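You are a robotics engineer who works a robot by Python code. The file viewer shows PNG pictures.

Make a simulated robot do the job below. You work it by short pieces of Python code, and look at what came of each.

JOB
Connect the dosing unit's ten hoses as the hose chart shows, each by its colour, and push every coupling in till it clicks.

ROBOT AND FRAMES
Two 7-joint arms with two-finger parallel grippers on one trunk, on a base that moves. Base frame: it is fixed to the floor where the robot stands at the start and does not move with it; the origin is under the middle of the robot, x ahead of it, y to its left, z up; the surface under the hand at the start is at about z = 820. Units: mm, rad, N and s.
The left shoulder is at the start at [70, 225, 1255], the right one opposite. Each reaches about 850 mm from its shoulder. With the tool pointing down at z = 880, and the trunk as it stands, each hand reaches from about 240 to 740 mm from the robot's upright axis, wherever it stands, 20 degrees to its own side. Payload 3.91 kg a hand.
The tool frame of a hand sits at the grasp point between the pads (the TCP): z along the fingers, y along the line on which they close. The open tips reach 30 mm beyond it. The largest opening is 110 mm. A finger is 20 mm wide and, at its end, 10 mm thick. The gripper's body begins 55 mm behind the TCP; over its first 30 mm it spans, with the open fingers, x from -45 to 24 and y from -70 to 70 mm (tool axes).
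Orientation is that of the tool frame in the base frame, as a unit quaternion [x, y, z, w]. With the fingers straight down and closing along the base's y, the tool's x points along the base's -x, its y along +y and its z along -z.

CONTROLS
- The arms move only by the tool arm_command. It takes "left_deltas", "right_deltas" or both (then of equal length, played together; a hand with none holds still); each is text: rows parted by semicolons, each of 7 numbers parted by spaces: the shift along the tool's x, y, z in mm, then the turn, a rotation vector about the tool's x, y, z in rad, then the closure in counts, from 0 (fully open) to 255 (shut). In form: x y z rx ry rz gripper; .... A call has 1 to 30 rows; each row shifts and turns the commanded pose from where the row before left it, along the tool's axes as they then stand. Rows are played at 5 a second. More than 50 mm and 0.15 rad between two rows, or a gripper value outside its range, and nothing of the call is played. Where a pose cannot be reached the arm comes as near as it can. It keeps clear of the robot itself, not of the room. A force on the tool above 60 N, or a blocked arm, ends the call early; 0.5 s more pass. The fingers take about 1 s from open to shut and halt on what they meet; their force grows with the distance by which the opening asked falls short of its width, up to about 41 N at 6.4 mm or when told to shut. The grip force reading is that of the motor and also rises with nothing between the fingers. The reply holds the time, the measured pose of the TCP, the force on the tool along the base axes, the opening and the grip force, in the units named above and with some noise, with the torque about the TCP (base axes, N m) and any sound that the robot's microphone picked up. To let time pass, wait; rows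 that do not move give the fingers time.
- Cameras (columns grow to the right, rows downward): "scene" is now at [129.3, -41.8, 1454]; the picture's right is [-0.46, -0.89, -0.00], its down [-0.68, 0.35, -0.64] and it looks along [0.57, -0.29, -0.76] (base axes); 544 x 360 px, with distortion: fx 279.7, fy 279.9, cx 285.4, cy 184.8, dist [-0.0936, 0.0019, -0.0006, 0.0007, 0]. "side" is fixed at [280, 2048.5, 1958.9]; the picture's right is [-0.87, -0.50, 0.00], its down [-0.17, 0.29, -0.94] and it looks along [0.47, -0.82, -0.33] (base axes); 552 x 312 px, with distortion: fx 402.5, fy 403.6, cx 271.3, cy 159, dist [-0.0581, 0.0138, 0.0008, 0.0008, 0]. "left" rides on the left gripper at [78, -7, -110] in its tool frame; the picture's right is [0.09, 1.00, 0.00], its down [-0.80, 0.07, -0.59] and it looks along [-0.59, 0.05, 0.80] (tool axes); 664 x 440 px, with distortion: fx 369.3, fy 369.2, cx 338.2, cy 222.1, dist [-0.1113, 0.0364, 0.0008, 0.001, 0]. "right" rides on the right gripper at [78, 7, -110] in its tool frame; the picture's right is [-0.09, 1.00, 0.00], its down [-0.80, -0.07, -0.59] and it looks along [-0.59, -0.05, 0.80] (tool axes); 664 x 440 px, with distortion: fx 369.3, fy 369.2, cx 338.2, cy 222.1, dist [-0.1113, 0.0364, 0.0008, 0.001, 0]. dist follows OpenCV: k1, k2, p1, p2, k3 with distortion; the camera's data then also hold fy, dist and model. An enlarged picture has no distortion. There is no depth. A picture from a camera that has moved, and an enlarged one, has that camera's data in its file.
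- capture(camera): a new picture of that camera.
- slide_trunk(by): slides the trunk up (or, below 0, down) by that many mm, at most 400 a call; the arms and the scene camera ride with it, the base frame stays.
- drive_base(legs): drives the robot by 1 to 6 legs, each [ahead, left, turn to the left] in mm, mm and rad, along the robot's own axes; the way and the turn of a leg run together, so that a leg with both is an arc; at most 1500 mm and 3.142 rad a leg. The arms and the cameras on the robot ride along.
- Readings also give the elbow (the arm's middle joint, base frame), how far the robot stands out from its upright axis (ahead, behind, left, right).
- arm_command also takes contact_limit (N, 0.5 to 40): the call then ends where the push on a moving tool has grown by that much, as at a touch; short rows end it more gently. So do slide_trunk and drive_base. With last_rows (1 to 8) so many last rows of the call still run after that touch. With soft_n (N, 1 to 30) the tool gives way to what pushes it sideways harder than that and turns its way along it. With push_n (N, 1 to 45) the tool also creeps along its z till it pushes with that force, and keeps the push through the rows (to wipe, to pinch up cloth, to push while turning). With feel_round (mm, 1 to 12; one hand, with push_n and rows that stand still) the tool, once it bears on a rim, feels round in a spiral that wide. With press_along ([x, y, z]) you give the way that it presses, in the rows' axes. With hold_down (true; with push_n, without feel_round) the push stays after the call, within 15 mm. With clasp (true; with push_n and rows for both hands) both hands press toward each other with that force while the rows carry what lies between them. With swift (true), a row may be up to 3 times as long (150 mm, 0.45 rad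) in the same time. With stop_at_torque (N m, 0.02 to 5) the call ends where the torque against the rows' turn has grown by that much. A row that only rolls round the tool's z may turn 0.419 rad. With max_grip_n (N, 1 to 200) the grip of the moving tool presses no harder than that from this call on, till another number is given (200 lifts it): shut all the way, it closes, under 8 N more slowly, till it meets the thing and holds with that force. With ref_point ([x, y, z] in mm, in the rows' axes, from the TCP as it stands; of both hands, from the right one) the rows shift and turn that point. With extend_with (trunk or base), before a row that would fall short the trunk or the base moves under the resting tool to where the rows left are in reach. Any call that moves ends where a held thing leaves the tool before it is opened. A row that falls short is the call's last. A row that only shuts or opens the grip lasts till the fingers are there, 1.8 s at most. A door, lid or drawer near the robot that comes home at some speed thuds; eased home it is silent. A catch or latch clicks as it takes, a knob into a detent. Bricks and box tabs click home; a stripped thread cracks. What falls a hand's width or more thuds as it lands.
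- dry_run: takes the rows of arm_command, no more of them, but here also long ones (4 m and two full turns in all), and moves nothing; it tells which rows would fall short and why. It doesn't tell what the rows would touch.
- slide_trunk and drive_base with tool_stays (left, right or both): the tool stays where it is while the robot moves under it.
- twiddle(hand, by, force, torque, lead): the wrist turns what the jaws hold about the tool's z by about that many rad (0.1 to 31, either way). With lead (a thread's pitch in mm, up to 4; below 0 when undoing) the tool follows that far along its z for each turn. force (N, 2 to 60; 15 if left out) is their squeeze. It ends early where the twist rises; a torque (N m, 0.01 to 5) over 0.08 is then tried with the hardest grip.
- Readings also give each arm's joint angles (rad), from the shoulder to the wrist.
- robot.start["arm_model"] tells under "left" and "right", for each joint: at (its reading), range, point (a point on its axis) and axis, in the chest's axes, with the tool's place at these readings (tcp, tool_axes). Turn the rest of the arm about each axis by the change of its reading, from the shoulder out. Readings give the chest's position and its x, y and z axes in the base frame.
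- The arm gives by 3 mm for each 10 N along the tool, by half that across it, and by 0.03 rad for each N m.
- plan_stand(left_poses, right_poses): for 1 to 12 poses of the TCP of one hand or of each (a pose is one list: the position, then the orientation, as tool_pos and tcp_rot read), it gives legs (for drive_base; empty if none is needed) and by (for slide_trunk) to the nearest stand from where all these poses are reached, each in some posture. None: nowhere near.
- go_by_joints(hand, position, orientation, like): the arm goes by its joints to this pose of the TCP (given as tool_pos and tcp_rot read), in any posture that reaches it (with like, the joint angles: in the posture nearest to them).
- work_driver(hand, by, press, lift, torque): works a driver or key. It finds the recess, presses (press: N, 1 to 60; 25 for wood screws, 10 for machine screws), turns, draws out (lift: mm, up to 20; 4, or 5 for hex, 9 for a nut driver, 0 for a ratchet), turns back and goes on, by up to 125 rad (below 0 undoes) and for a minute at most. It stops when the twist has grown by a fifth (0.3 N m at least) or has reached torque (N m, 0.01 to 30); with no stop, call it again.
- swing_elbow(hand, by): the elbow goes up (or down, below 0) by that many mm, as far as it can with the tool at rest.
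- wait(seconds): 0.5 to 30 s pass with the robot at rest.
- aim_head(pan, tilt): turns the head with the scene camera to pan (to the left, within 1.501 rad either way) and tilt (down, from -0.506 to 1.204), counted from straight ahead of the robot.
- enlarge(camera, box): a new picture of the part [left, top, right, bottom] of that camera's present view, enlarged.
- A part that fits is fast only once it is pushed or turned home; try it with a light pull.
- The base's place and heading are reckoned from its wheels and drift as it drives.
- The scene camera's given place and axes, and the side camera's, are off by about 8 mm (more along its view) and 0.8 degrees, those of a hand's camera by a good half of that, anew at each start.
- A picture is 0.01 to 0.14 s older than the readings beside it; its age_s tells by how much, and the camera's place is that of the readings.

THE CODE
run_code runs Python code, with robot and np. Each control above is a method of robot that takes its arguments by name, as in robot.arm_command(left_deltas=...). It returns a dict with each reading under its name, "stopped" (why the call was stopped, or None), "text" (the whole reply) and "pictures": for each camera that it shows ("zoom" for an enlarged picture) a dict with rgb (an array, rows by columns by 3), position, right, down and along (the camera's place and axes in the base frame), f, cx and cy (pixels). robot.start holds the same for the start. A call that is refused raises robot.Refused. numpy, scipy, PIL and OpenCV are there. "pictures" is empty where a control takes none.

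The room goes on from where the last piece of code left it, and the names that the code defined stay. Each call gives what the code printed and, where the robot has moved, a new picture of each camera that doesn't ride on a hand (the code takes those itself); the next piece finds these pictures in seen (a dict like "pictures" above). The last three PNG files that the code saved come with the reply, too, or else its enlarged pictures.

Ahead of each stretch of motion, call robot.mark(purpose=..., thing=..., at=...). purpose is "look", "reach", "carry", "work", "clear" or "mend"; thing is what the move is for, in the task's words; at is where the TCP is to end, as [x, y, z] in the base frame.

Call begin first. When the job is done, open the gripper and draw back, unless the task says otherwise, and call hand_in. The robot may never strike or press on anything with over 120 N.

Request:
begin()

```text
The code runs in /workdir/runs/start0.
time_s: 0.0
left_tool_pos: [439.0, -61.4, 1295.9]
left_tcp_rot: [0.0, 1.0, 0.001, -0.001]
left_contact_force: [-0.4, -0.2, 0.4]
left_moment: [-0.02, 0.0, 0.0]
left_width: 109.9
left_grip_force: 0.1
left_joint angles: [2.833, -0.148, -2.321, 1.419, -0.651, 1.36, -2.958]
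left_elbow: [170.4, 164.3, 1532.2]
right_tool_pos: [399.9, -466.6, 1223.2]
right_tcp_rot: [-0.001, 1.0, 0.0, -0.001]
right_contact_force: [0.2, -0.9, -0.3]
right_moment: [0.0, 0.01, -0.01]
right_width: 110.1
right_grip_force: 0.0
right_joint angles: [-0.049, 2.395, 0.065, 1.662, -1.464, 0.815, 1.758]
right_elbow: [102.1, -423.5, 1474.2]
trunk travel left (down, up): [-750.0, 190.0]
robot x, y, heading: [0.6, -1.2, -0.005]
stands out: [485.0, 265.0, 285.0, 537.0]
chest position: [3.9, -3.4, 1254.0]
chest axes: [[1.0, 0.0, -0.0031], [0.0, 1.0, 0.0022], [0.0031, -0.0022, 1.0]]
head pan, tilt: [-0.476, 0.866]
at 0 s; pictures: scene, side
```

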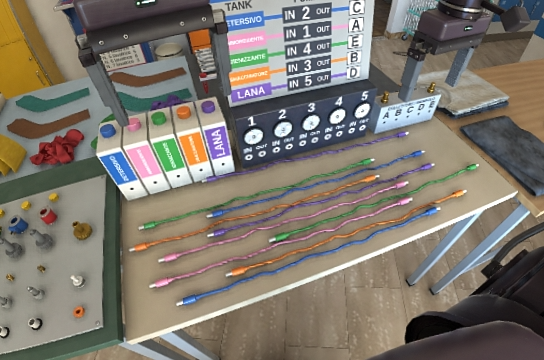

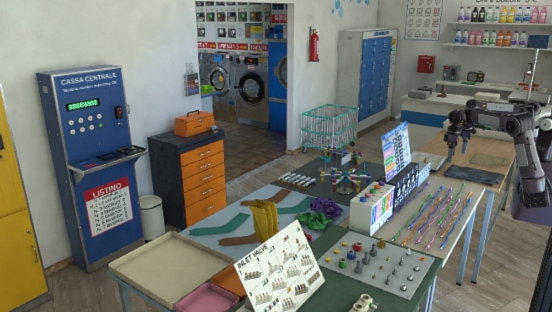

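```python
from PIL import Image
import cv2
print(robot.start.keys())
for k,v in robot.start['pictures'].items():
    print(k,{a:b for a,b in v.items() if a!='rgb'})
def save(p,name):
    Image.fromarray(np.asarray(p['rgb']).astype(np.uint8)).save(name)
r=robot.enlarge(camera='scene',box=[210,0,390,120]); save(r['pictures']['zoom'],'a.png'); print({a:b for a,b in r['pictures']['zoom'].items() if a!='rgb'}, r['pictures']['zoom']['rgb'].shape)
r=robot.enlarge(camera='scene',box=[225,75,455,180]); save(r['pictures']['zoom'],'b.png')
r=robot.enlarge(camera='scene',box=[85,85,255,205]); save(r['pictures']['zoom'],'c.png')
print(r['text'])
```

```text
dict_keys(['stopped', 'text', 'time_s', 'left_tool_pos', 'left_tcp_rot', 'left_contact_force', 'left_moment', 'left_width', 'left_grip_force', 'left_joint angles', 'left_elbow', 'right_tool_pos', 'right_tcp_rot', 'right_contact_force', 'right_moment', 'right_width', 'right_grip_force', 'right_joint angles', 'right_elbow', 'trunk travel left (down, up)', 'robot x, y, heading', 'stands out', 'chest position', 'chest axes', 'head pan, tilt', 'pictures', 'arm_model'])
scene {'position': array([ 129.3,  -41.8, 1454. ]), 'right': array([-4.58e-01, -8.89e-01, -5.00e-04]), 'down': array([-0.6794,  0.3504, -0.6447]), 'along': array([ 0.5733, -0.2949, -0.7645]), 'f': 279.7, 'cx': 285.4, 'cy': 184.8, 'fy': 279.9, 'dist': array([-0.0936,  0.0019, -0.0006,  0.0007,  0.    ]), 'model': 'radial', 'age_s': 0.11}
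right {'position': array([ 323.5, -459.5, 1334.8]), 'right': array([8.790e-02, 9.961e-01, 5.000e-04]), 'down': array([ 0.8013, -0.071 ,  0.5939]), 'along': array([ 0.5916, -0.0519, -0.8045]), 'f': 369.3, 'cx': 338.2, 'cy': 222.1, 'fy': 369.2, 'dist': array([-0.1113,  0.0364,  0.0008,  0.001 ,  0.    ]), 'model': 'radial', 'age_s': 0.129}
left {'position': array([ 359.5,  -68.1, 1406.5]), 'right': array([-8.760e-02,  9.961e-01,  9.000e-04]), 'down': array([0.8025, 0.07  , 0.5926]), 'along': array([ 0.5903,  0.0527, -0.8054]), 'f': 369.3, 'cx': 338.2, 'cy': 222.1, 'fy': 369.2, 'dist': array([-0.1113,  0.0364,  0.0008,  0.001 ,  0.    ]), 'model': 'radial', 'age_s': 0.119}
side {'position': array([ 280. , 2048.5, 1958.9]), 'right': array([-0.8659, -0.5003,  0.    ]), 'down': array([-0.1661,  0.2875, -0.9433]), 'along': array([ 0.4719, -0.8168, -0.332 ]), 'f': 402.5, 'cx': 271.3, 'cy': 159.0, 'fy': 403.6, 'dist': array([-0.0581,  0.0138,  0.0008,  0.0008,  0.    ]), 'model': 'radial', 'age_s': 0.131}
{'position': array([ 129.3,  -41.8, 1454. ]), 'right': array([-4.58e-01, -8.89e-01, -5.00e-04]), 'down': array([-0.6794,  0.3504, -0.6447]), 'along': array([ 0.5733, -0.2949, -0.7645]), 'f': 765.9, 'cx': 228.9, 'cy': 536.6, 'age_s': 0.11} (358, 544, 3)
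2.79 times; it has an f, cx and cy of its own
at 0 s; pictures: a.png, b.png, c.png
```

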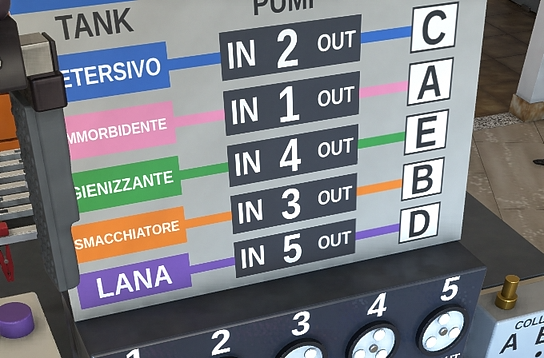

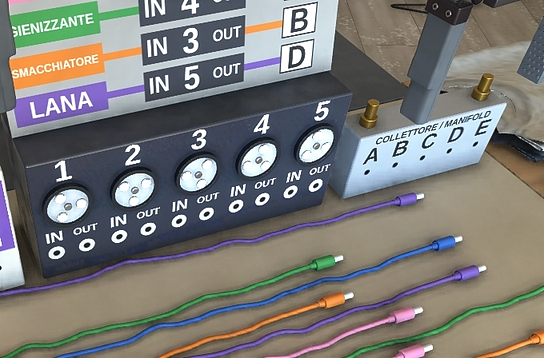

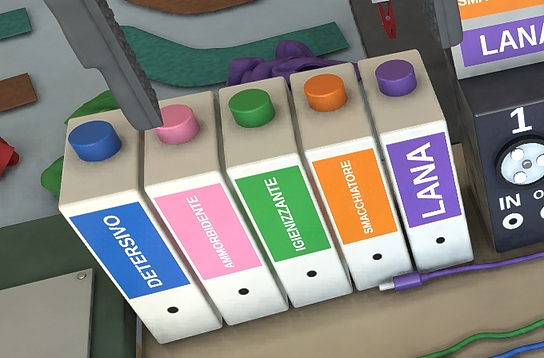

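```python
r=robot.capture(camera='left'); L0=r['pictures']['left']; save(L0,'a.png')
r=robot.capture(camera='right'); R0=r['pictures']['right']; save(R0,'b.png')
r=robot.capture(camera='scene'); S0=r['pictures']['scene']; Image.fromarray(S0['rgb']).resize((1632,1080),Image.LANCZOS).save('c.png')
print(robot.start['arm_model'])
print(robot.start['text'])
```

```text
{'left': {'at': [2.83249, -0.14905, -2.32059, 1.41878, -0.65031, 1.35996, -2.95763], 'range': [[-1.15192, 2.96706], [-0.40143, 2.56563], [-2.56563, 2.56563], [0.03491, 2.51327], [-1.46608, 1.46608], [-2.00713, 2.00713], [-3.00197, 3.00197]], 'point': [[66.1, 157.8, 0.1], [66.1, 227.8, -0.1], [92.9, 214.6, 84.8], [167.8, 169.4, 276.7], [358.5, -41.7, 250.5], [430.7, -55.2, 235.2], [431.0, -55.4, 180.2]], 'axis': [[0.0, -1.0, 0.0022], [-0.9536, 0.0007, 0.3012], [-0.2978, 0.1464, -0.9433], [0.7283, 0.6737, -0.1254], [-0.2009, 0.035, -0.979], [0.1829, 0.9831, -0.0024], [-0.0049, 0.0034, 1.0]], 'slides': [False, False, False, False, False, False, False], 'tcp': [431.6, -55.8, 45.2], 'tool_axes': [[-1.0, 0.0, -0.0049], [0.0, 1.0, -0.0034], [0.0049, -0.0034, -1.0]]}, 'right': {'at': [-0.04957, 2.39389, 0.0651, 1.66103, -1.46451, 0.81507, 1.75772], 'range': [[-1.15192, 2.96706], [-0.40143, 2.56563], [-2.56563, 2.56563], [0.03491, 2.51327], [-1.46608, 1.46608], [-2.00713, 2.00713], [-3.00197, 3.00197]], 'point': [[66.1, -152.2, 0.7], [66.1, -222.2, 0.9], [69.1, -283.3, 67.0], [96.3, -424.8, 221.0], [381.4, -407.2, 216.2], [391.8, -461.1, 165.0], [392.1, -461.2, 110.0]], 'axis': [[0.0, -1.0, 0.0022], [-0.9989, 0.0001, 0.0464], [0.034, -0.6783, 0.734], [-0.0335, 0.7332, 0.6792], [0.1238, -0.6713, 0.7308], [0.9826, 0.1858, 0.0042], [0.005, -0.0036, -1.0]], 'slides': [False, False, False, False, False, False, False], 'tcp':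 [392.7, -461.7, -25.0], 'tool_axes': [[-1.0, 0.0, -0.005], [0.0001, 1.0, -0.0036], [0.005, -0.0036, -1.0]]}}
time_s: 0.0
left_tool_pos: [439.0, -61.4, 1295.9]
left_tcp_rot: [0.0, 1.0, 0.001, -0.001]
left_contact_force: [-0.4, -0.2, 0.4]
left_moment: [-0.02, 0.0, 0.0]
left_width: 109.9
left_grip_force: 0.1
left_joint angles: [2.833, -0.148, -2.321, 1.419, -0.651, 1.36, -2.958]
left_elbow: [170.4, 164.3, 1532.2]
right_tool_pos: [399.9, -466.6, 1223.2]
right_tcp_rot: [-0.001, 1.0, 0.0, -0.001]
right_contact_force: [0.2, -0.9, -0.3]
right_moment: [0.0, 0.01, -0.01]
right_width: 110.1
right_grip_force: 0.0
right_joint angles: [-0.049, 2.395, 0.065, 1.662, -1.464, 0.815, 1.758]
right_elbow: [102.1, -423.5, 1474.2]
trunk travel left (down, up): [-750.0, 190.0]
robot x, y, heading: [0.6, -1.2, -0.005]
stands out: [485.0, 265.0, 285.0, 537.0]
chest position: [3.9, -3.4, 1254.0]
chest axes: [[1.0, 0.0, -0.0031], [0.0, 1.0, 0.0022], [0.0031, -0.0022, 1.0]]
head pan, tilt: [-0.476, 0.866]
at 0 s; pictures: a.png, b.png, c.png
```

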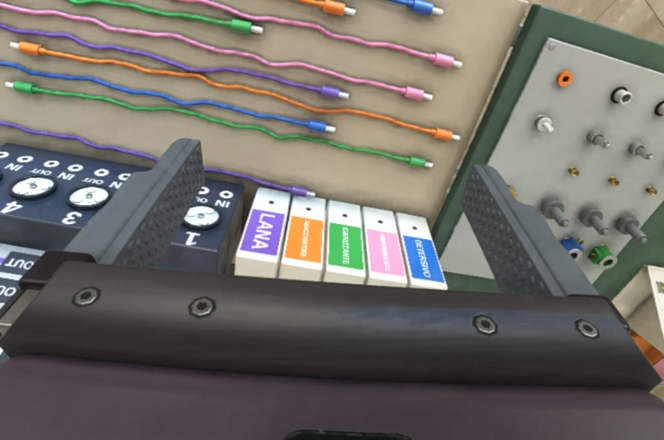

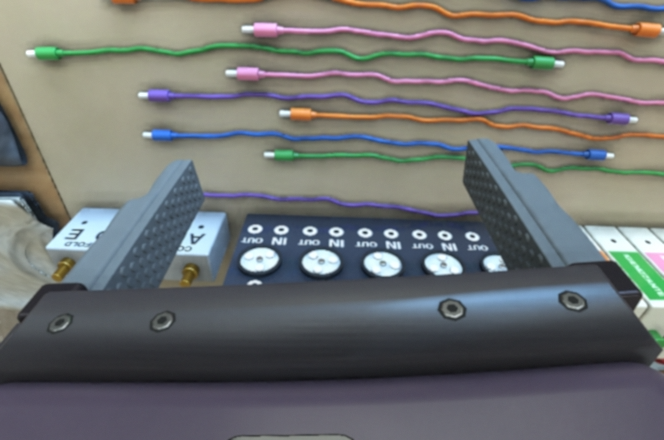

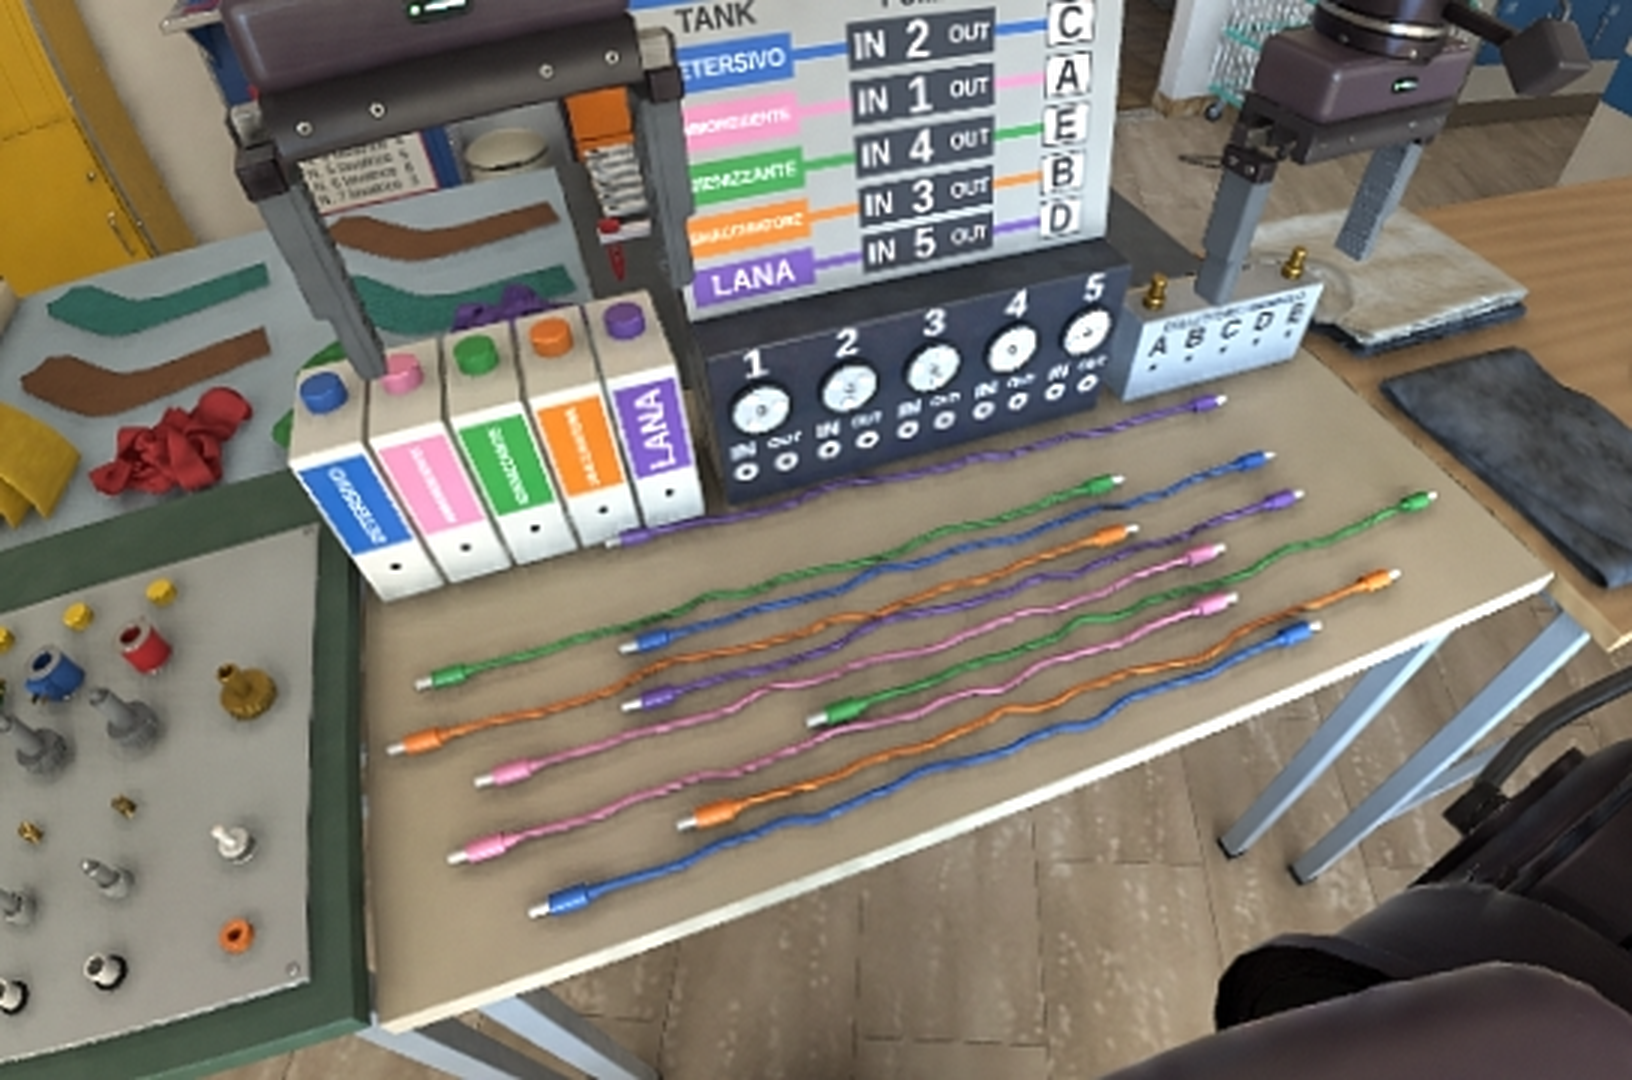

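```python
from scipy.spatial.transform import Rotation as Rot
import pickle
def K(p):
    return np.array([[p['f'],0,p['cx']],[0,p.get('fy',p['f']),p['cy']],[0,0,1.]])
def Rm(p):
    return np.array([p['right'],p['down'],p['along']],float)
def ray(p,u,v):
    d=p.get('dist',None)
    if d is None:
        x=(u-p['cx'])/p['f']; y=(v-p['cy'])/p.get('fy',p['f'])
    else:
        x,y=cv2.undistortPoints(np.array([[[u,v]]],float),K(p),np.array(d,float))[0,0]
    w=Rm(p).T@np.array([x,y,1.]); return np.array(p['position'],float),w/np.linalg.norm(w)
def proj(p,X):
    X=np.atleast_2d(X).astype(float); c=(X-p['position'])@Rm(p).T
    d=p.get('dist',None)
    d=np.zeros(5) if d is None else np.array(d,float)
    uv,_=cv2.projectPoints(c,np.zeros(3),np.zeros(3),K(p),d); return uv[:,0,:].squeeze()
def onz(p,u,v,z):
    o,d=ray(p,u,v); return o+d*(z-o[2])/d[2]
def onx(p,u,v,x):
    o,d=ray(p,u,v); return o+d*(x-o[0])/d[0]
def tri(obs):
    A=np.zeros((3,3));b=np.zeros(3);rs=[ray(*o) for o in obs]
    for o,d in rs:
        M=np.eye(3)-np.outer(d,d);A+=M;b+=M@o
    X=np.linalg.solve(A,b)
    return X,[float(np.linalg.norm(np.cross(X-o,d))) for o,d in rs]
np.set_printoptions(precision=1,suppress=True,linewidth=150)
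def zoom(cam,box,name=None,scale=1):
    p=robot.enlarge(camera=cam,box=[int(b) for b in box])['pictures']['zoom']
    if name:
        im=Image.fromarray(p['rgb'])
        if scale!=1: im=im.resize((int(im.width*scale),int(im.height*scale)),Image.LANCZOS)
        im.save(name)
    return p
Z={}
Z['s1']=zoom('scene',[115,150,245,236],'a.png',2)
Z['s2']=zoom('scene',[235,110,380,206],'b.png',2)
Z['s3']=zoom('scene',[360,90,490,176],'c.png',2)
for k in Z: print(k,Z[k]['rgb'].shape,Z[k]['f'],Z[k]['cx'],Z[k]['cy'])
```

```text
s1 (358, 544, 3) 1106.9 704.1 144.9
s2 (358, 544, 3) 1028.1 188.8 279.3
s3 (358, 544, 3) 1055.5 -283.3 387.1
at 0 s; pictures: a.png, b.png, c.png
```

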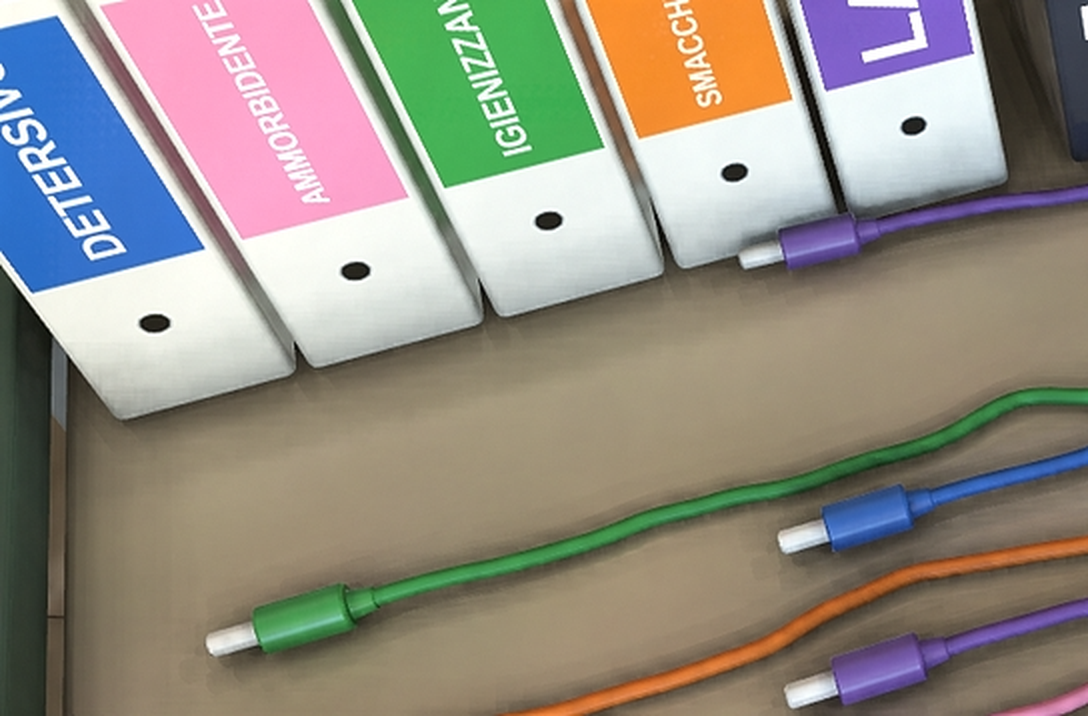

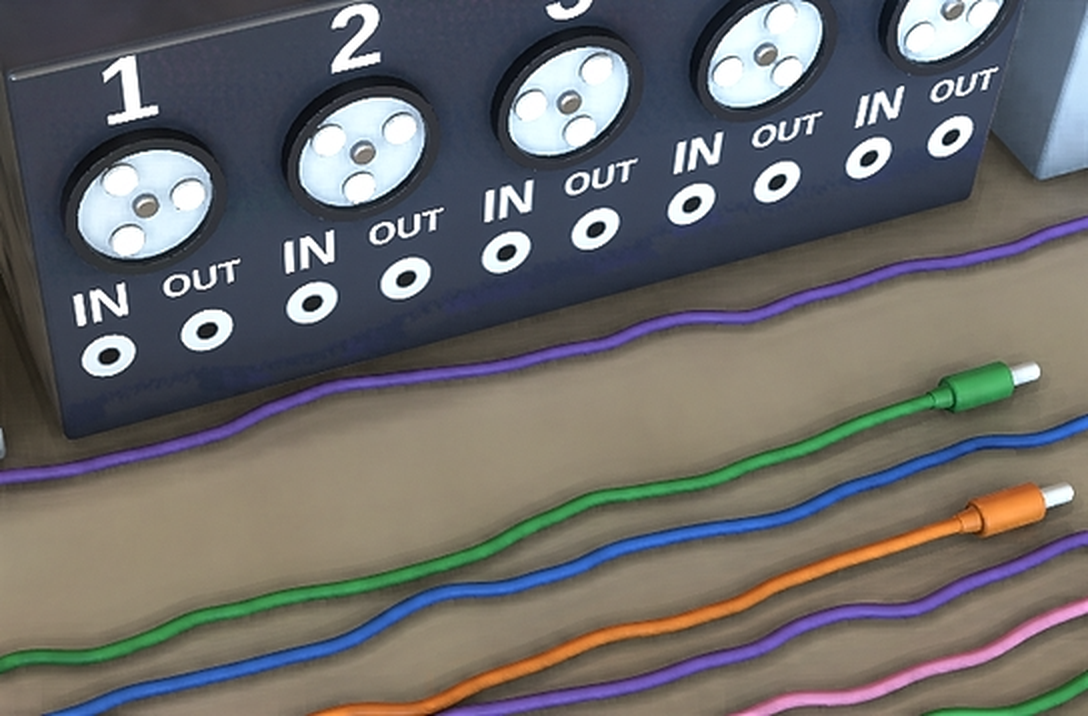

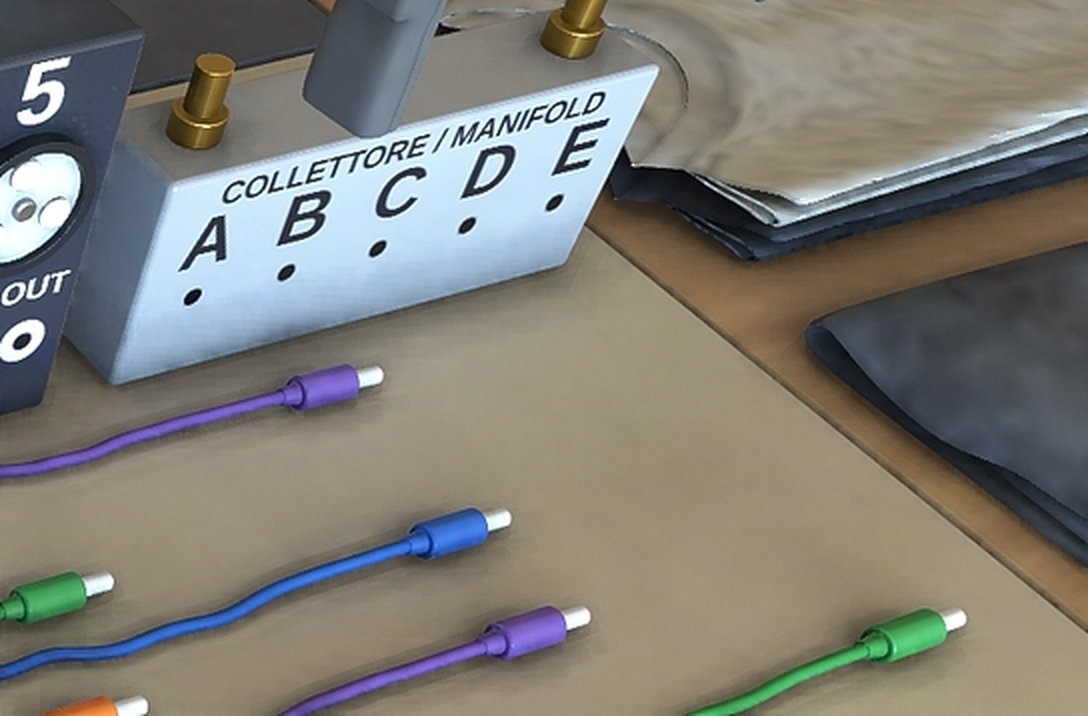

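```python
Z['l1']=zoom('left',[220,110,480,282],'a.png',1.6)
Z['r1']=zoom('right',[210,120,500,312],'b.png',1.6)
Z['r2']=zoom('right',[15,30,315,229],'c.png',1.6)
for k in ['l1','r1','r2']: print(k,Z[k]['rgb'].shape,Z[k]['f'],Z[k]['cx'],Z[k]['cy'])
```

```text
l1 (441, 664, 3) 920.7 301.5 287.7
r1 (441, 664, 3) 824.0 292.7 234.6
r2 (441, 664, 3) 742.1 710.6 424.4
at 0 s; pictures: a.png, b.png, c.png
```

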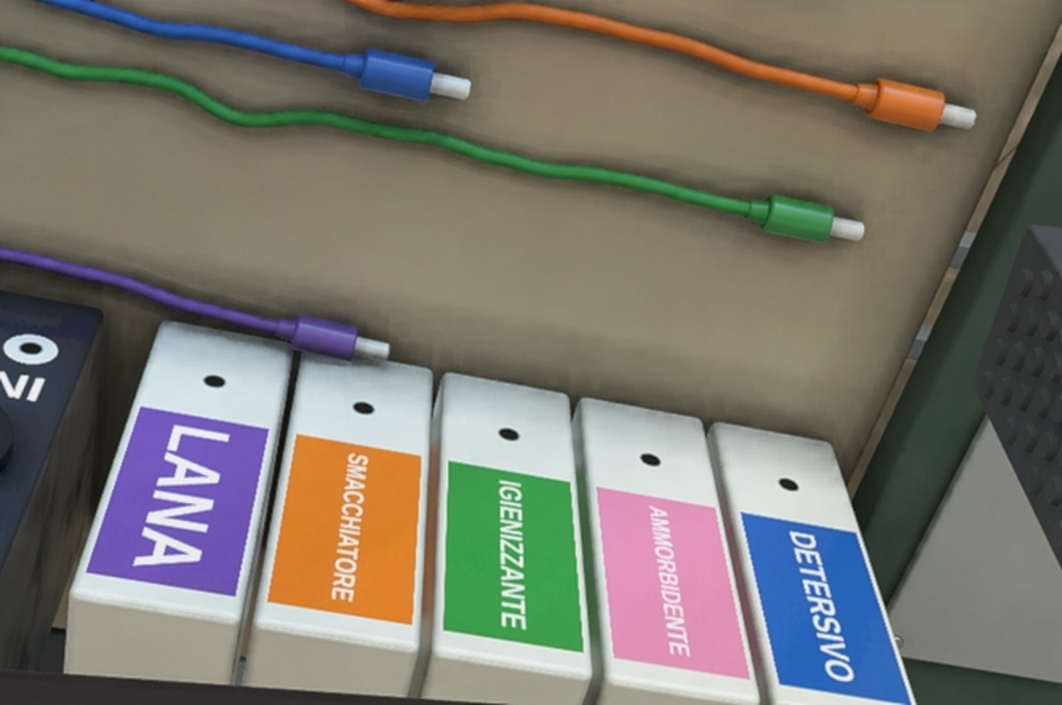

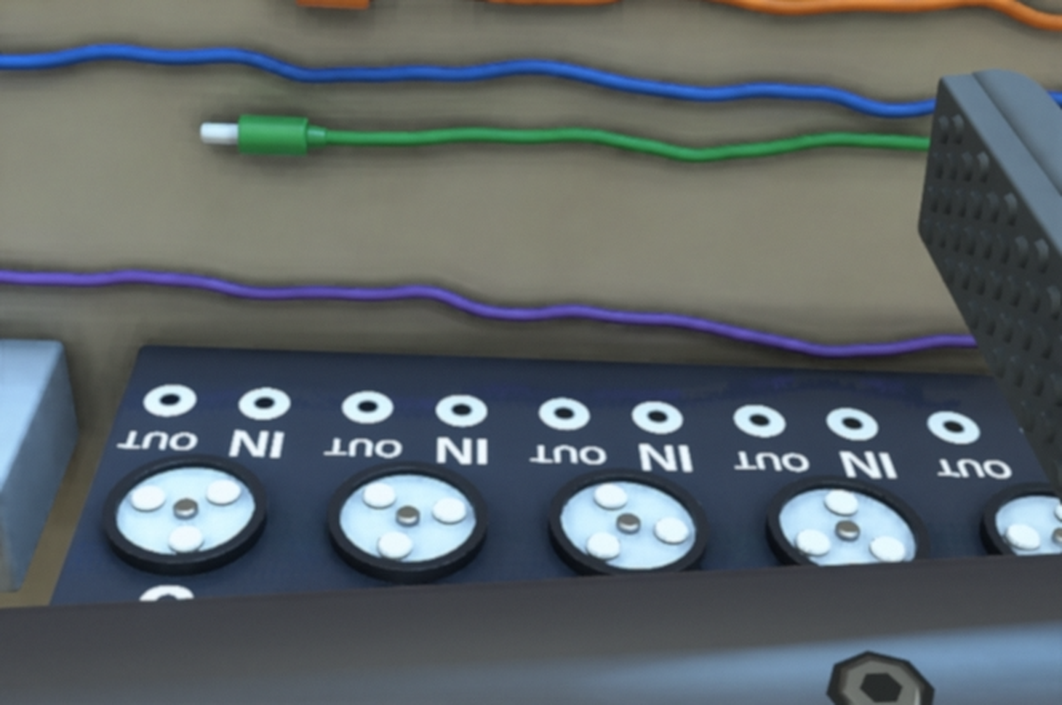

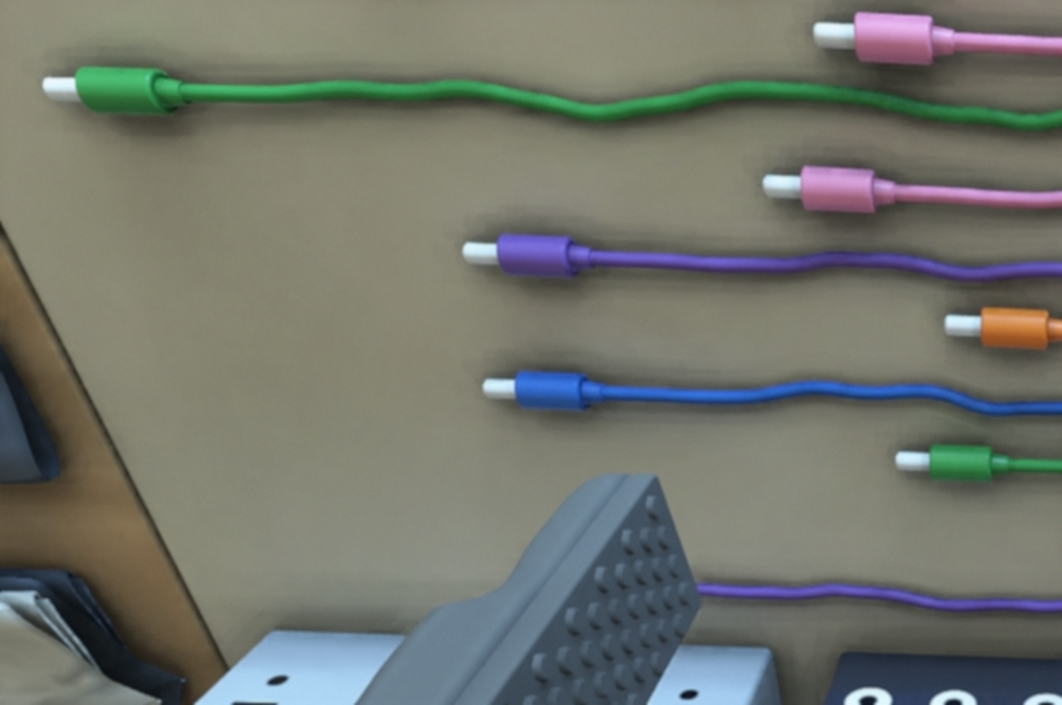

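```python
def U(k,u,v,s): return (Z[k],(u+.5)/s-.5,(v+.5)/s-.5)
ts=[(154,323),(355,271),(548,221),(734,172),(913,126)]
tl=[(788,484),(650,460),(508,434),(363,408),(214,381)]
for a,b in zip(ts,tl): print('tank',*tri([U('s1',*a,2),U('l1',*b,1.6)]))
ps=[(108,356),(207,330),(312,303),(406,278),(506,253),(595,229),(691,205),(777,182),(868,158),(950,136)]
pr=[None,(953,427),(852,424),(759,421),(657,417),(564,413),(461,411),(367,407),(264,403),(170,400)]
for a,b in zip(ps,pr):
    if b: print('pump',*tri([U('s2',*a,2),U('r1',*b,1.6)]))
print('A',*tri([U('s3',192,297,2),U('r2',689,694,1.6)]))
print('E',*tri([U('s3',554,203,2),U('r2',277,680,1.6)]))
print('green tip L',*tri([U('s1',208,644,2),U('l1',864,231,1.6)]))
print('blue tip L',*tri([U('s1',779,542,2),U('l1',470,89,1.6)]))
print('purple tip L',*tri([U('s1',740,258,2),U('l1',389,351,1.6)]))
print('green tip R',*tri([U('s2',1039,371,2),U('r1',201,132,1.6)]))
print('blue tip R',*tri([U('s3',510,517,2),U('r2',484,388,1.6)]))
print('purp tip R',*tri([U('s3',589,615,2),U('r2',463,252,1.6)]))
print('green2 tip R',*tri([U('s3',965,617,2),U('r2',43,88,1.6)]))
print('tank corner',*tri([U('s1',122,419,2),U('l1',833,441,1.6)]))
print('pump corner',*tri([U('s2',970,198,2),U('r1',141,346,1.6)]))
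print('man corner',*tri([U('s3',112,384,2),U('r2',772,648,1.6)]))
print('man corner',*tri([U('s3',563,266,2),U('r2',272,631,1.6)]))
```

```text
tank [775.9 121.7 843.1] [5.4137485393390525, 5.413748539339216]
tank [762.7  52.4 849. ] [5.6668742176614195, 5.6668742176613875]
tank [746.6 -16.  858. ] [6.070105834252607, 6.07010583425262]
tank [730.5 -82.1 867.9] [6.040601356843138, 6.040601356843157]
tank [ 715.5 -146.1  876.3] [5.980235534949318, 5.980235534949251]
pump [ 727.  -267.6  852.5] [0.7272667678638692, 0.7272667678640377]
pump [ 721.8 -314.6  852. ] [0.4625326781065153, 0.4625326781066848]
pump [ 717.  -357.8  851.7] [0.006590883424833196, 0.006590883424769536]
pump [ 712.  -405.   850.3] [0.41376018933852865, 0.4137601893387582]
pump [ 707.  -448.1  850. ] [1.1986683240122253, 1.198668324012119]
pump [ 702.8 -496.1  848.4] [1.17537311875278, 1.1753731187526666]
pump [ 697.5 -539.5  848.3] [1.8978526136944118, 1.8978526136943592]
pump [ 692.5 -587.2  847.3] [2.614914581249431, 2.614914581249653]
pump [ 687.3 -630.5  847.5] [3.118157368262479, 3.1181573682626693]
A [ 676.7 -722.2  846.1] [4.192620214503279, 4.192620214503276]
E [ 649.5 -925.6  848.9] [6.585201390061996, 6.585201390061789]
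green tip L [651.7 133.  816.5] [3.959803005397735, 3.959803005397875]
blue tip L [593.8 -47.8 831.9] [4.400429719366264, 4.400429719366263]
purple tip L [721.2 -73.2 834.2] [5.591504779089104, 5.591504779089119]
green tip R [ 567.5 -595.5  816.5] [2.604500006537064, 2.604500006537081]
blue tip R [ 514.8 -772.4  821.6] [4.452544161457568, 4.4525441614574675]
purp tip R [ 454.2 -753.9  824.8] [4.385907181590324, 4.3859071815905155]
green2 tip R [ 377.8 -879.2  836. ] [4.836097486643013, 4.836097486643195]
tank corner [775.3 150.2 804.2] [4.251493971168608, 4.251493971168639]
pump corner [ 685.3 -652.6  803.7] [3.0728936265647486, 3.0728936265649605]
man corner [ 678.1 -688.6  806.5] [4.056422772413459, 4.056422772413442]
man corner [ 645.9 -952.3  805.8] [6.606237697540003, 6.606237697540161]
at 0 s; pictures: none, as the robot has not moved
```

```python
Z['c1']=zoom('scene',[150,270,240,330],'a.png',2)
Z['g1']=zoom('scene',[60,0,250,140],'b.png',2)
Z['g2']=zoom('scene',[380,0,544,110],'c.png',2)
```

```text
at 0 s; pictures: a.png, b.png, c.png
```

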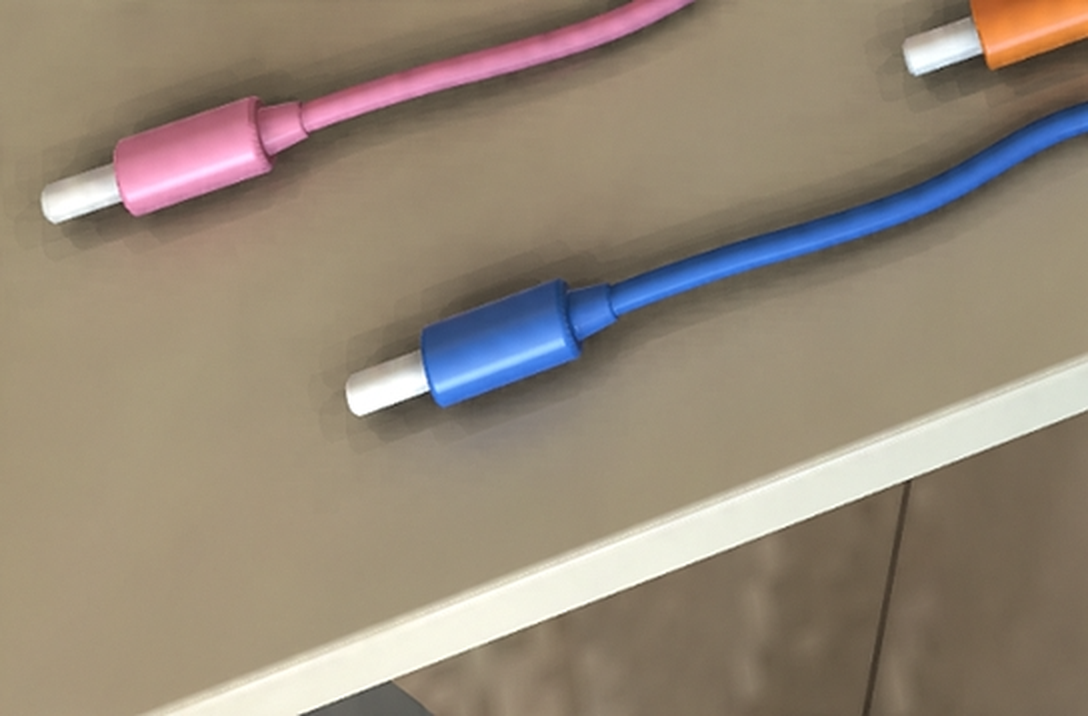

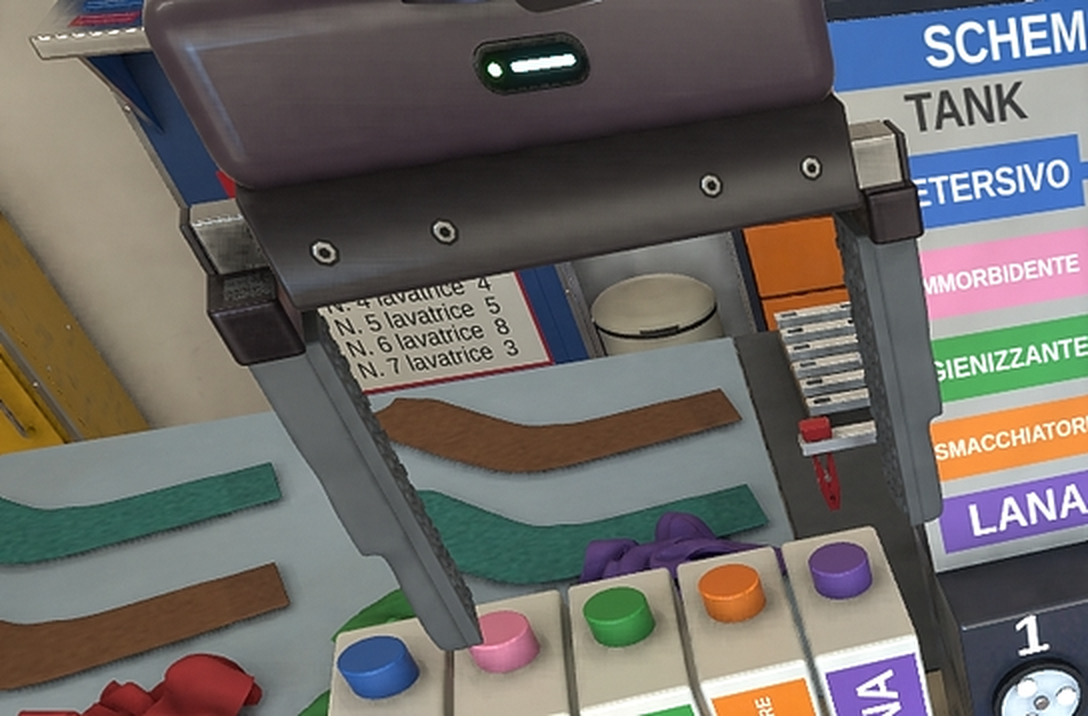

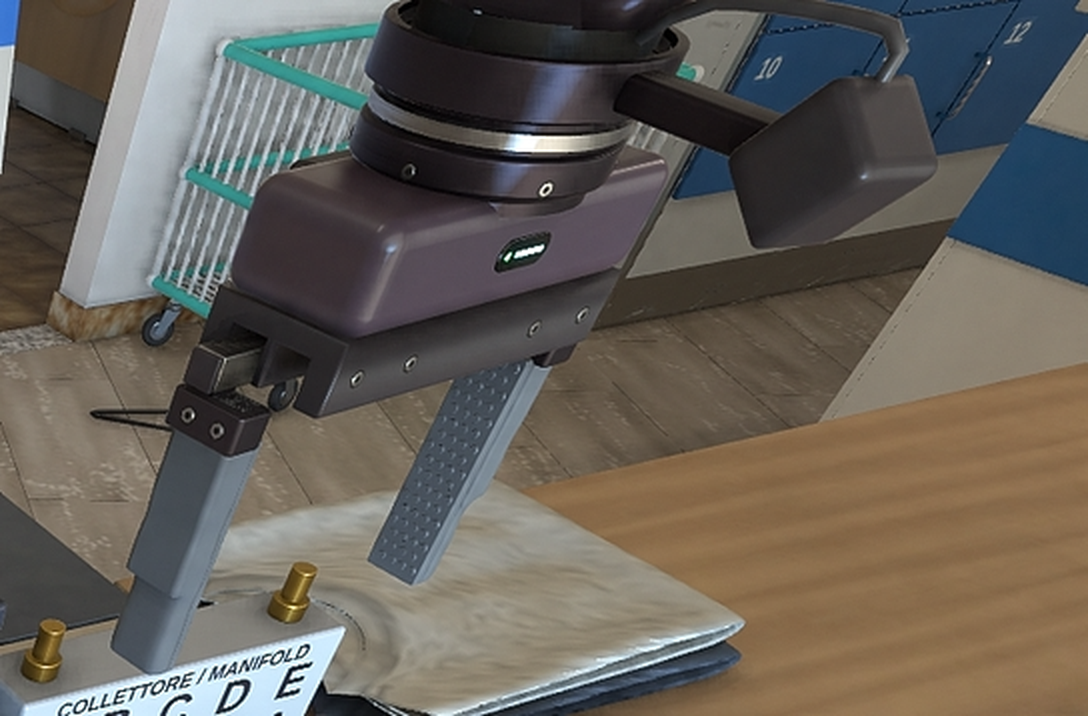

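```python
Z['sd1']=zoom('side',[340,110,552,280],'a.png',2.4)
Z['sd2']=zoom('side',[345,165,465,255],'b.png',2.4)
Z['l2']=zoom('left',[240,155,350,228],'c.png',1.6)
```

```text
at 0 s; pictures: a.png, b.png, c.png
```

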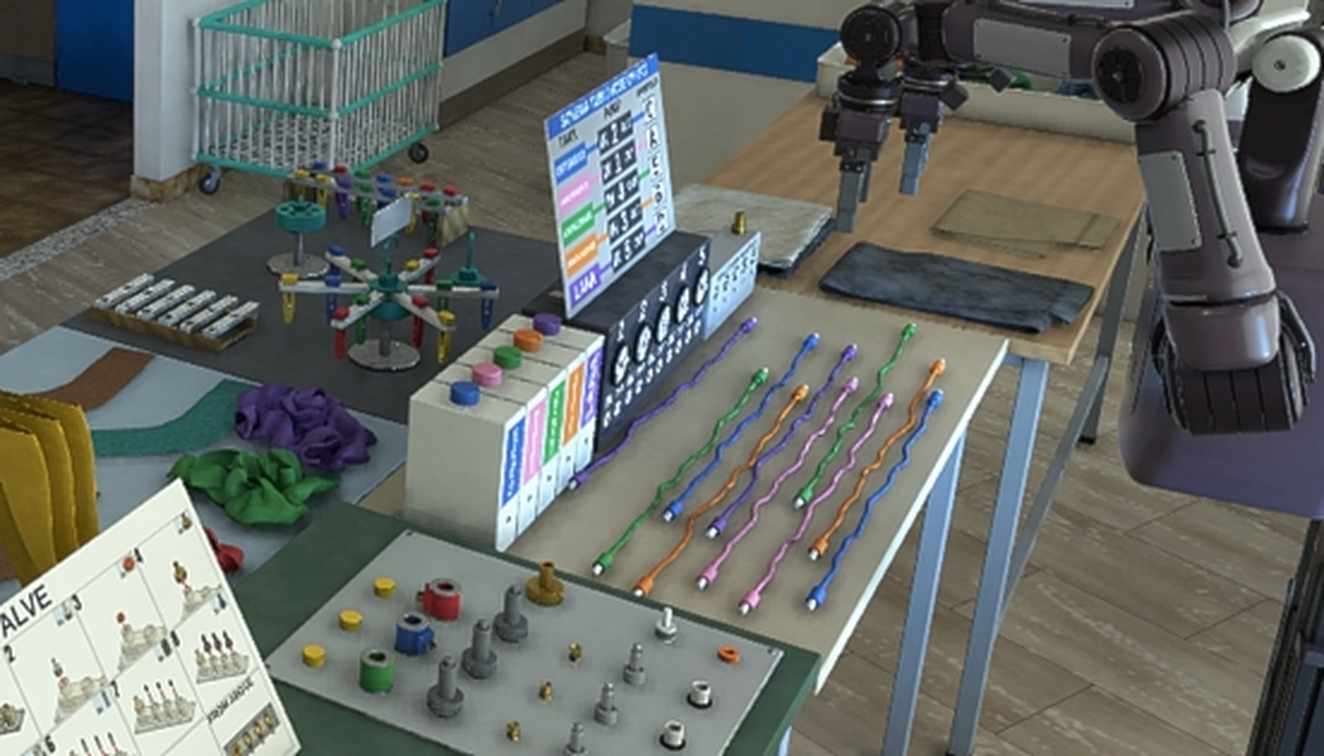

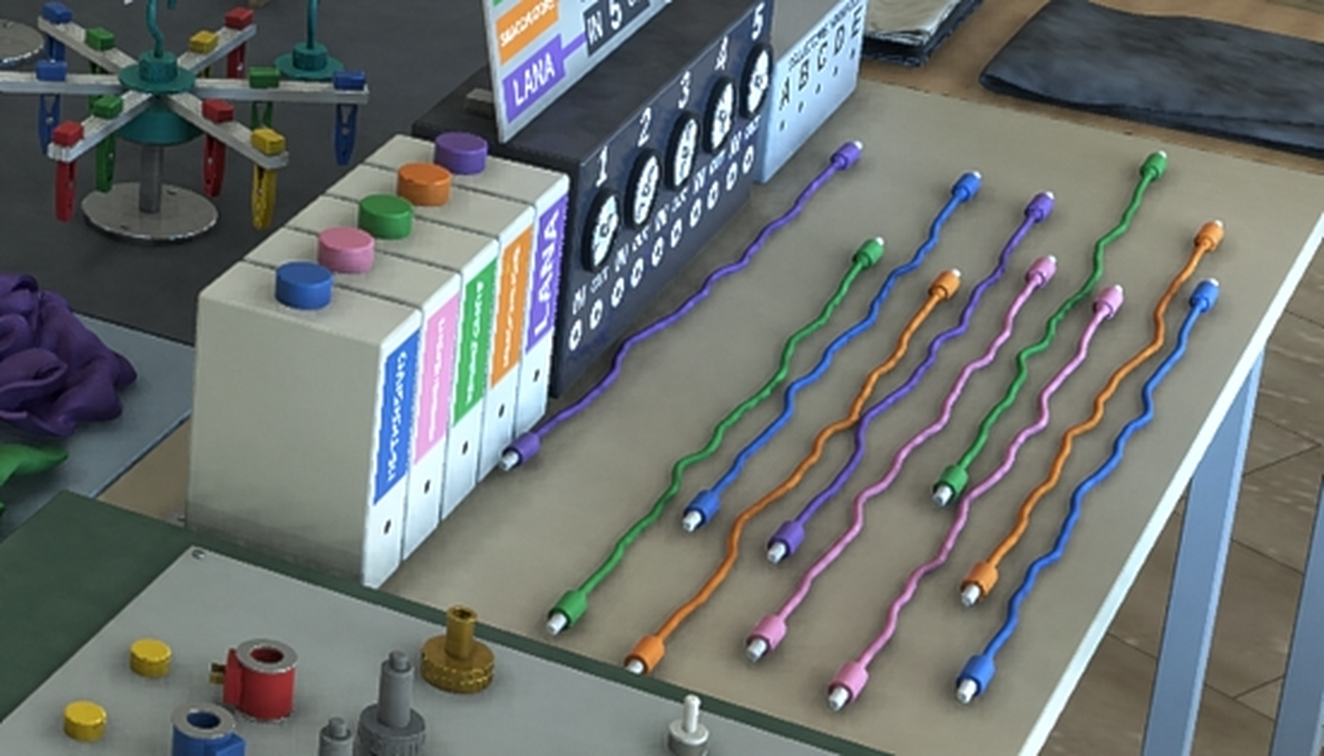

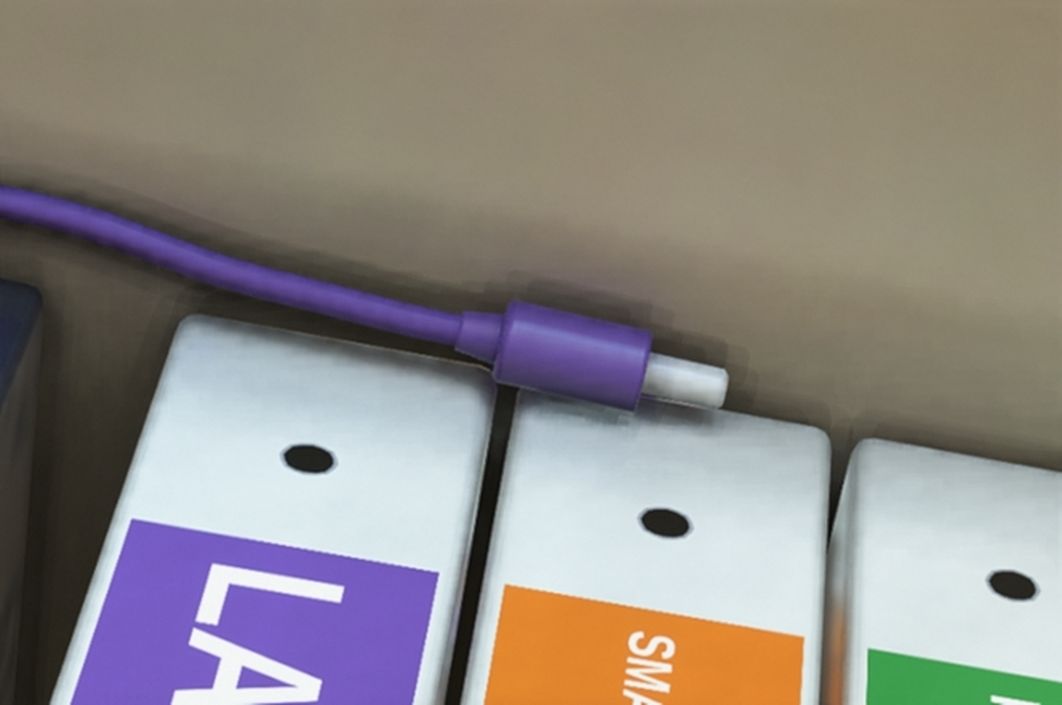

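```python
cp3={'purple1':((635,537),(1203,404)),'green1':((448,677),(1102,485)),'blue1':((654,641),(1253,461)),'orange1':((421,742),(1114,534)),
'purple2':((656,698),(1281,499)),'pink1':((511,773),(1203,553)),'green2':((840,713),(1416,501)),'pink2':((486,847),(1214,604)),'orange2':((715,814),(1377,580)),'blue2':((568,898),(1297,632))}
C0={}
for k,(a,b) in cp3.items():
    C0[k+'L']=onz(S0,(a[0]+.5)/3-.5,(a[1]+.5)/3-.5,815); C0[k+'R']=onz(S0,(b[0]+.5)/3-.5,(b[1]+.5)/3-.5,815)
    print(k,C0[k+'L'],C0[k+'R'],np.linalg.norm(C0[k+'L']-C0[k+'R']))
SD0=robot.capture(camera='side')['pictures']['side']
FULL={'scene':S0,'left':L0,'right':R0,'side':SD0}
def zoomat(cam,uv,fac=6,full=None):
    H,W=(FULL[cam] if full is None else full)['rgb'].shape[:2]
    w=W/fac;h=H/fac
    l=int(round(np.clip(uv[0]-w/2,0,W-w)));t=int(round(np.clip(uv[1]-h/2,0,H-h)))
    return robot.enlarge(camera=cam,box=[l,t,min(W,l+int(np.ceil(w))),min(H,t+int(np.ceil(h)))])['pictures']['zoom']
ZC={}
for cam in FULL:
    H,W=FULL[cam]['rgb'].shape[:2]
    for k,X in C0.items():
        c=(X-FULL[cam]['position'])@Rm(FULL[cam]).T
        if abs(c[0]/c[2])>1.2 or abs(c[1]/c[2])>0.8: continue
        uv=proj(FULL[cam],X)
        if 8<uv[0]<W-8 and 3<uv[1]<H-8:
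            ZC[cam,k]=zoomat(cam,uv)
print(len(ZC),list(ZC))
def hsvs(p,X,r=3):
    uv=proj(p,X).astype(int); h=cv2.cvtColor(p['rgb'],cv2.COLOR_RGB2HSV)
    return np.median(h[uv[1]-r:uv[1]+r,uv[0]-r:uv[0]+r].reshape(-1,3),0)
for k in C0: print(k,hsvs(ZC['scene',k],C0[k]))
```

```text
purple1 [734.5 -97.6 815. ] [ 629.3 -766.   815. ] 676.6028258996207
green1 [650.5 108.8 815. ] [ 575.6 -569.   815. ] 681.9127518332326
blue1 [602.6 -74.2 815. ] [ 527.5 -748.4  815. ] 678.383794791489
orange1 [593.8 142.9 815. ] [ 513.1 -535.7  815. ] 683.3494607281392
purple2 [543.9 -56.2 815. ] [ 468.9 -732.8  815. ] 680.7277923743984
pink1 [529.9  77.2 815. ] [ 450.5 -601.3  815. ] 683.1269894833061
green2 [ 457.3 -193.7  815. ] [ 395.2 -872.5  815. ] 681.6224092303265
pink2 [475.1 110.7 815. ] [ 396.  -566.2  815. ] 681.4641227191788
orange2 [420.5 -63.6 815. ] [ 339.2 -739.   815. ] 680.2980603293033
blue2 [407.2  62.  815. ] [ 332.8 -615.3  815. ] 681.4138361789268
66 [('scene', 'purple1L'), ('scene', 'purple1R'), ('scene', 'green1L'), ('scene', 'green1R'), ('scene', 'blue1L'), ('scene', 'blue1R'), ('scene', 'orange1L'), ('scene', 'orange1R'), ('scene', 'purple2L'), ('scene', 'purple2R'), ('scene', 'pink1L'), ('scene', 'pink1R'), ('scene', 'green2L'), ('scene', 'green2R'), ('scene', 'pink2L'), ('scene', 'pink2R'), ('scene', 'orange2L'), ('scene', 'orange2R'), ('scene', 'blue2L'), ('scene', 'blue2R'), ('left', 'purple1L'), ('left', 'green1L'), ('left', 'green1R'), ('left', 'blue1L'), ('left', 'orange1L'), ('left', 'orange1R'), ('left', 'purple2L'), ('left', 'pink1L'), ('left', 'green2L'), ('left', 'pink2L'), ('left', 'orange2L'), ('left', 'blue2L'), ('right', 'purple1L'), ('right', 'purple1R'), ('right', 'green1R'), ('right', 'blue1L'), ('right', 'blue1R'), ('right', 'orange1R'), ('right',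 'purple2L'), ('right', 'purple2R'), ('right', 'pink1R'), ('right', 'green2L'), ('right', 'green2R'), ('right', 'pink2R'), ('right', 'orange2L'), ('right', 'orange2R'), ('side', 'purple1L'), ('side', 'purple1R'), ('side', 'green1L'), ('side', 'green1R'), ('side', 'blue1L'), ('side', 'blue1R'), ('side', 'orange1L'), ('side', 'orange1R'), ('side', 'purple2L'), ('side', 'purple2R'), ('side', 'pink1L'), ('side', 'pink1R'), ('side', 'green2L'), ('side', 'green2R'), ('side', 'pink2L'), ('side', 'pink2R'), ('side', 'orange2L'), ('side', 'orange2R'), ('side', 'blue2L'), ('side', 'blue2R')]
purple1L [129. 115. 176.]
purple1R [127. 128. 210.]
green1L [ 64. 130. 165.]
green1R [ 68.  144.  176.5]
blue1L [110.  168.  187.5]
blue1R [109.  183.  221.5]
orange1L [ 12.  188.  234.5]
orange1R [ 13.  187.5 238.5]
purple2L [130.  118.  173.5]
purple2R [128. 126. 190.]
pink1L [168.  93. 236.]
pink1R [163.   89.  230.5]
green2L [ 65.  132.5 171. ]
green2R [ 65. 139. 166.]
pink2L [170.   97.  226.5]
pink2R [161.  85. 248.]
orange2L [ 12.  187.5 225. ]
orange2R [ 14. 189. 251.]
blue2L [109.  160.5 160.5]
blue2R [109. 180. 192.]
at 0 s; pictures: 084_zoom.png, 085_zoom.png, 086_zoom.png
```

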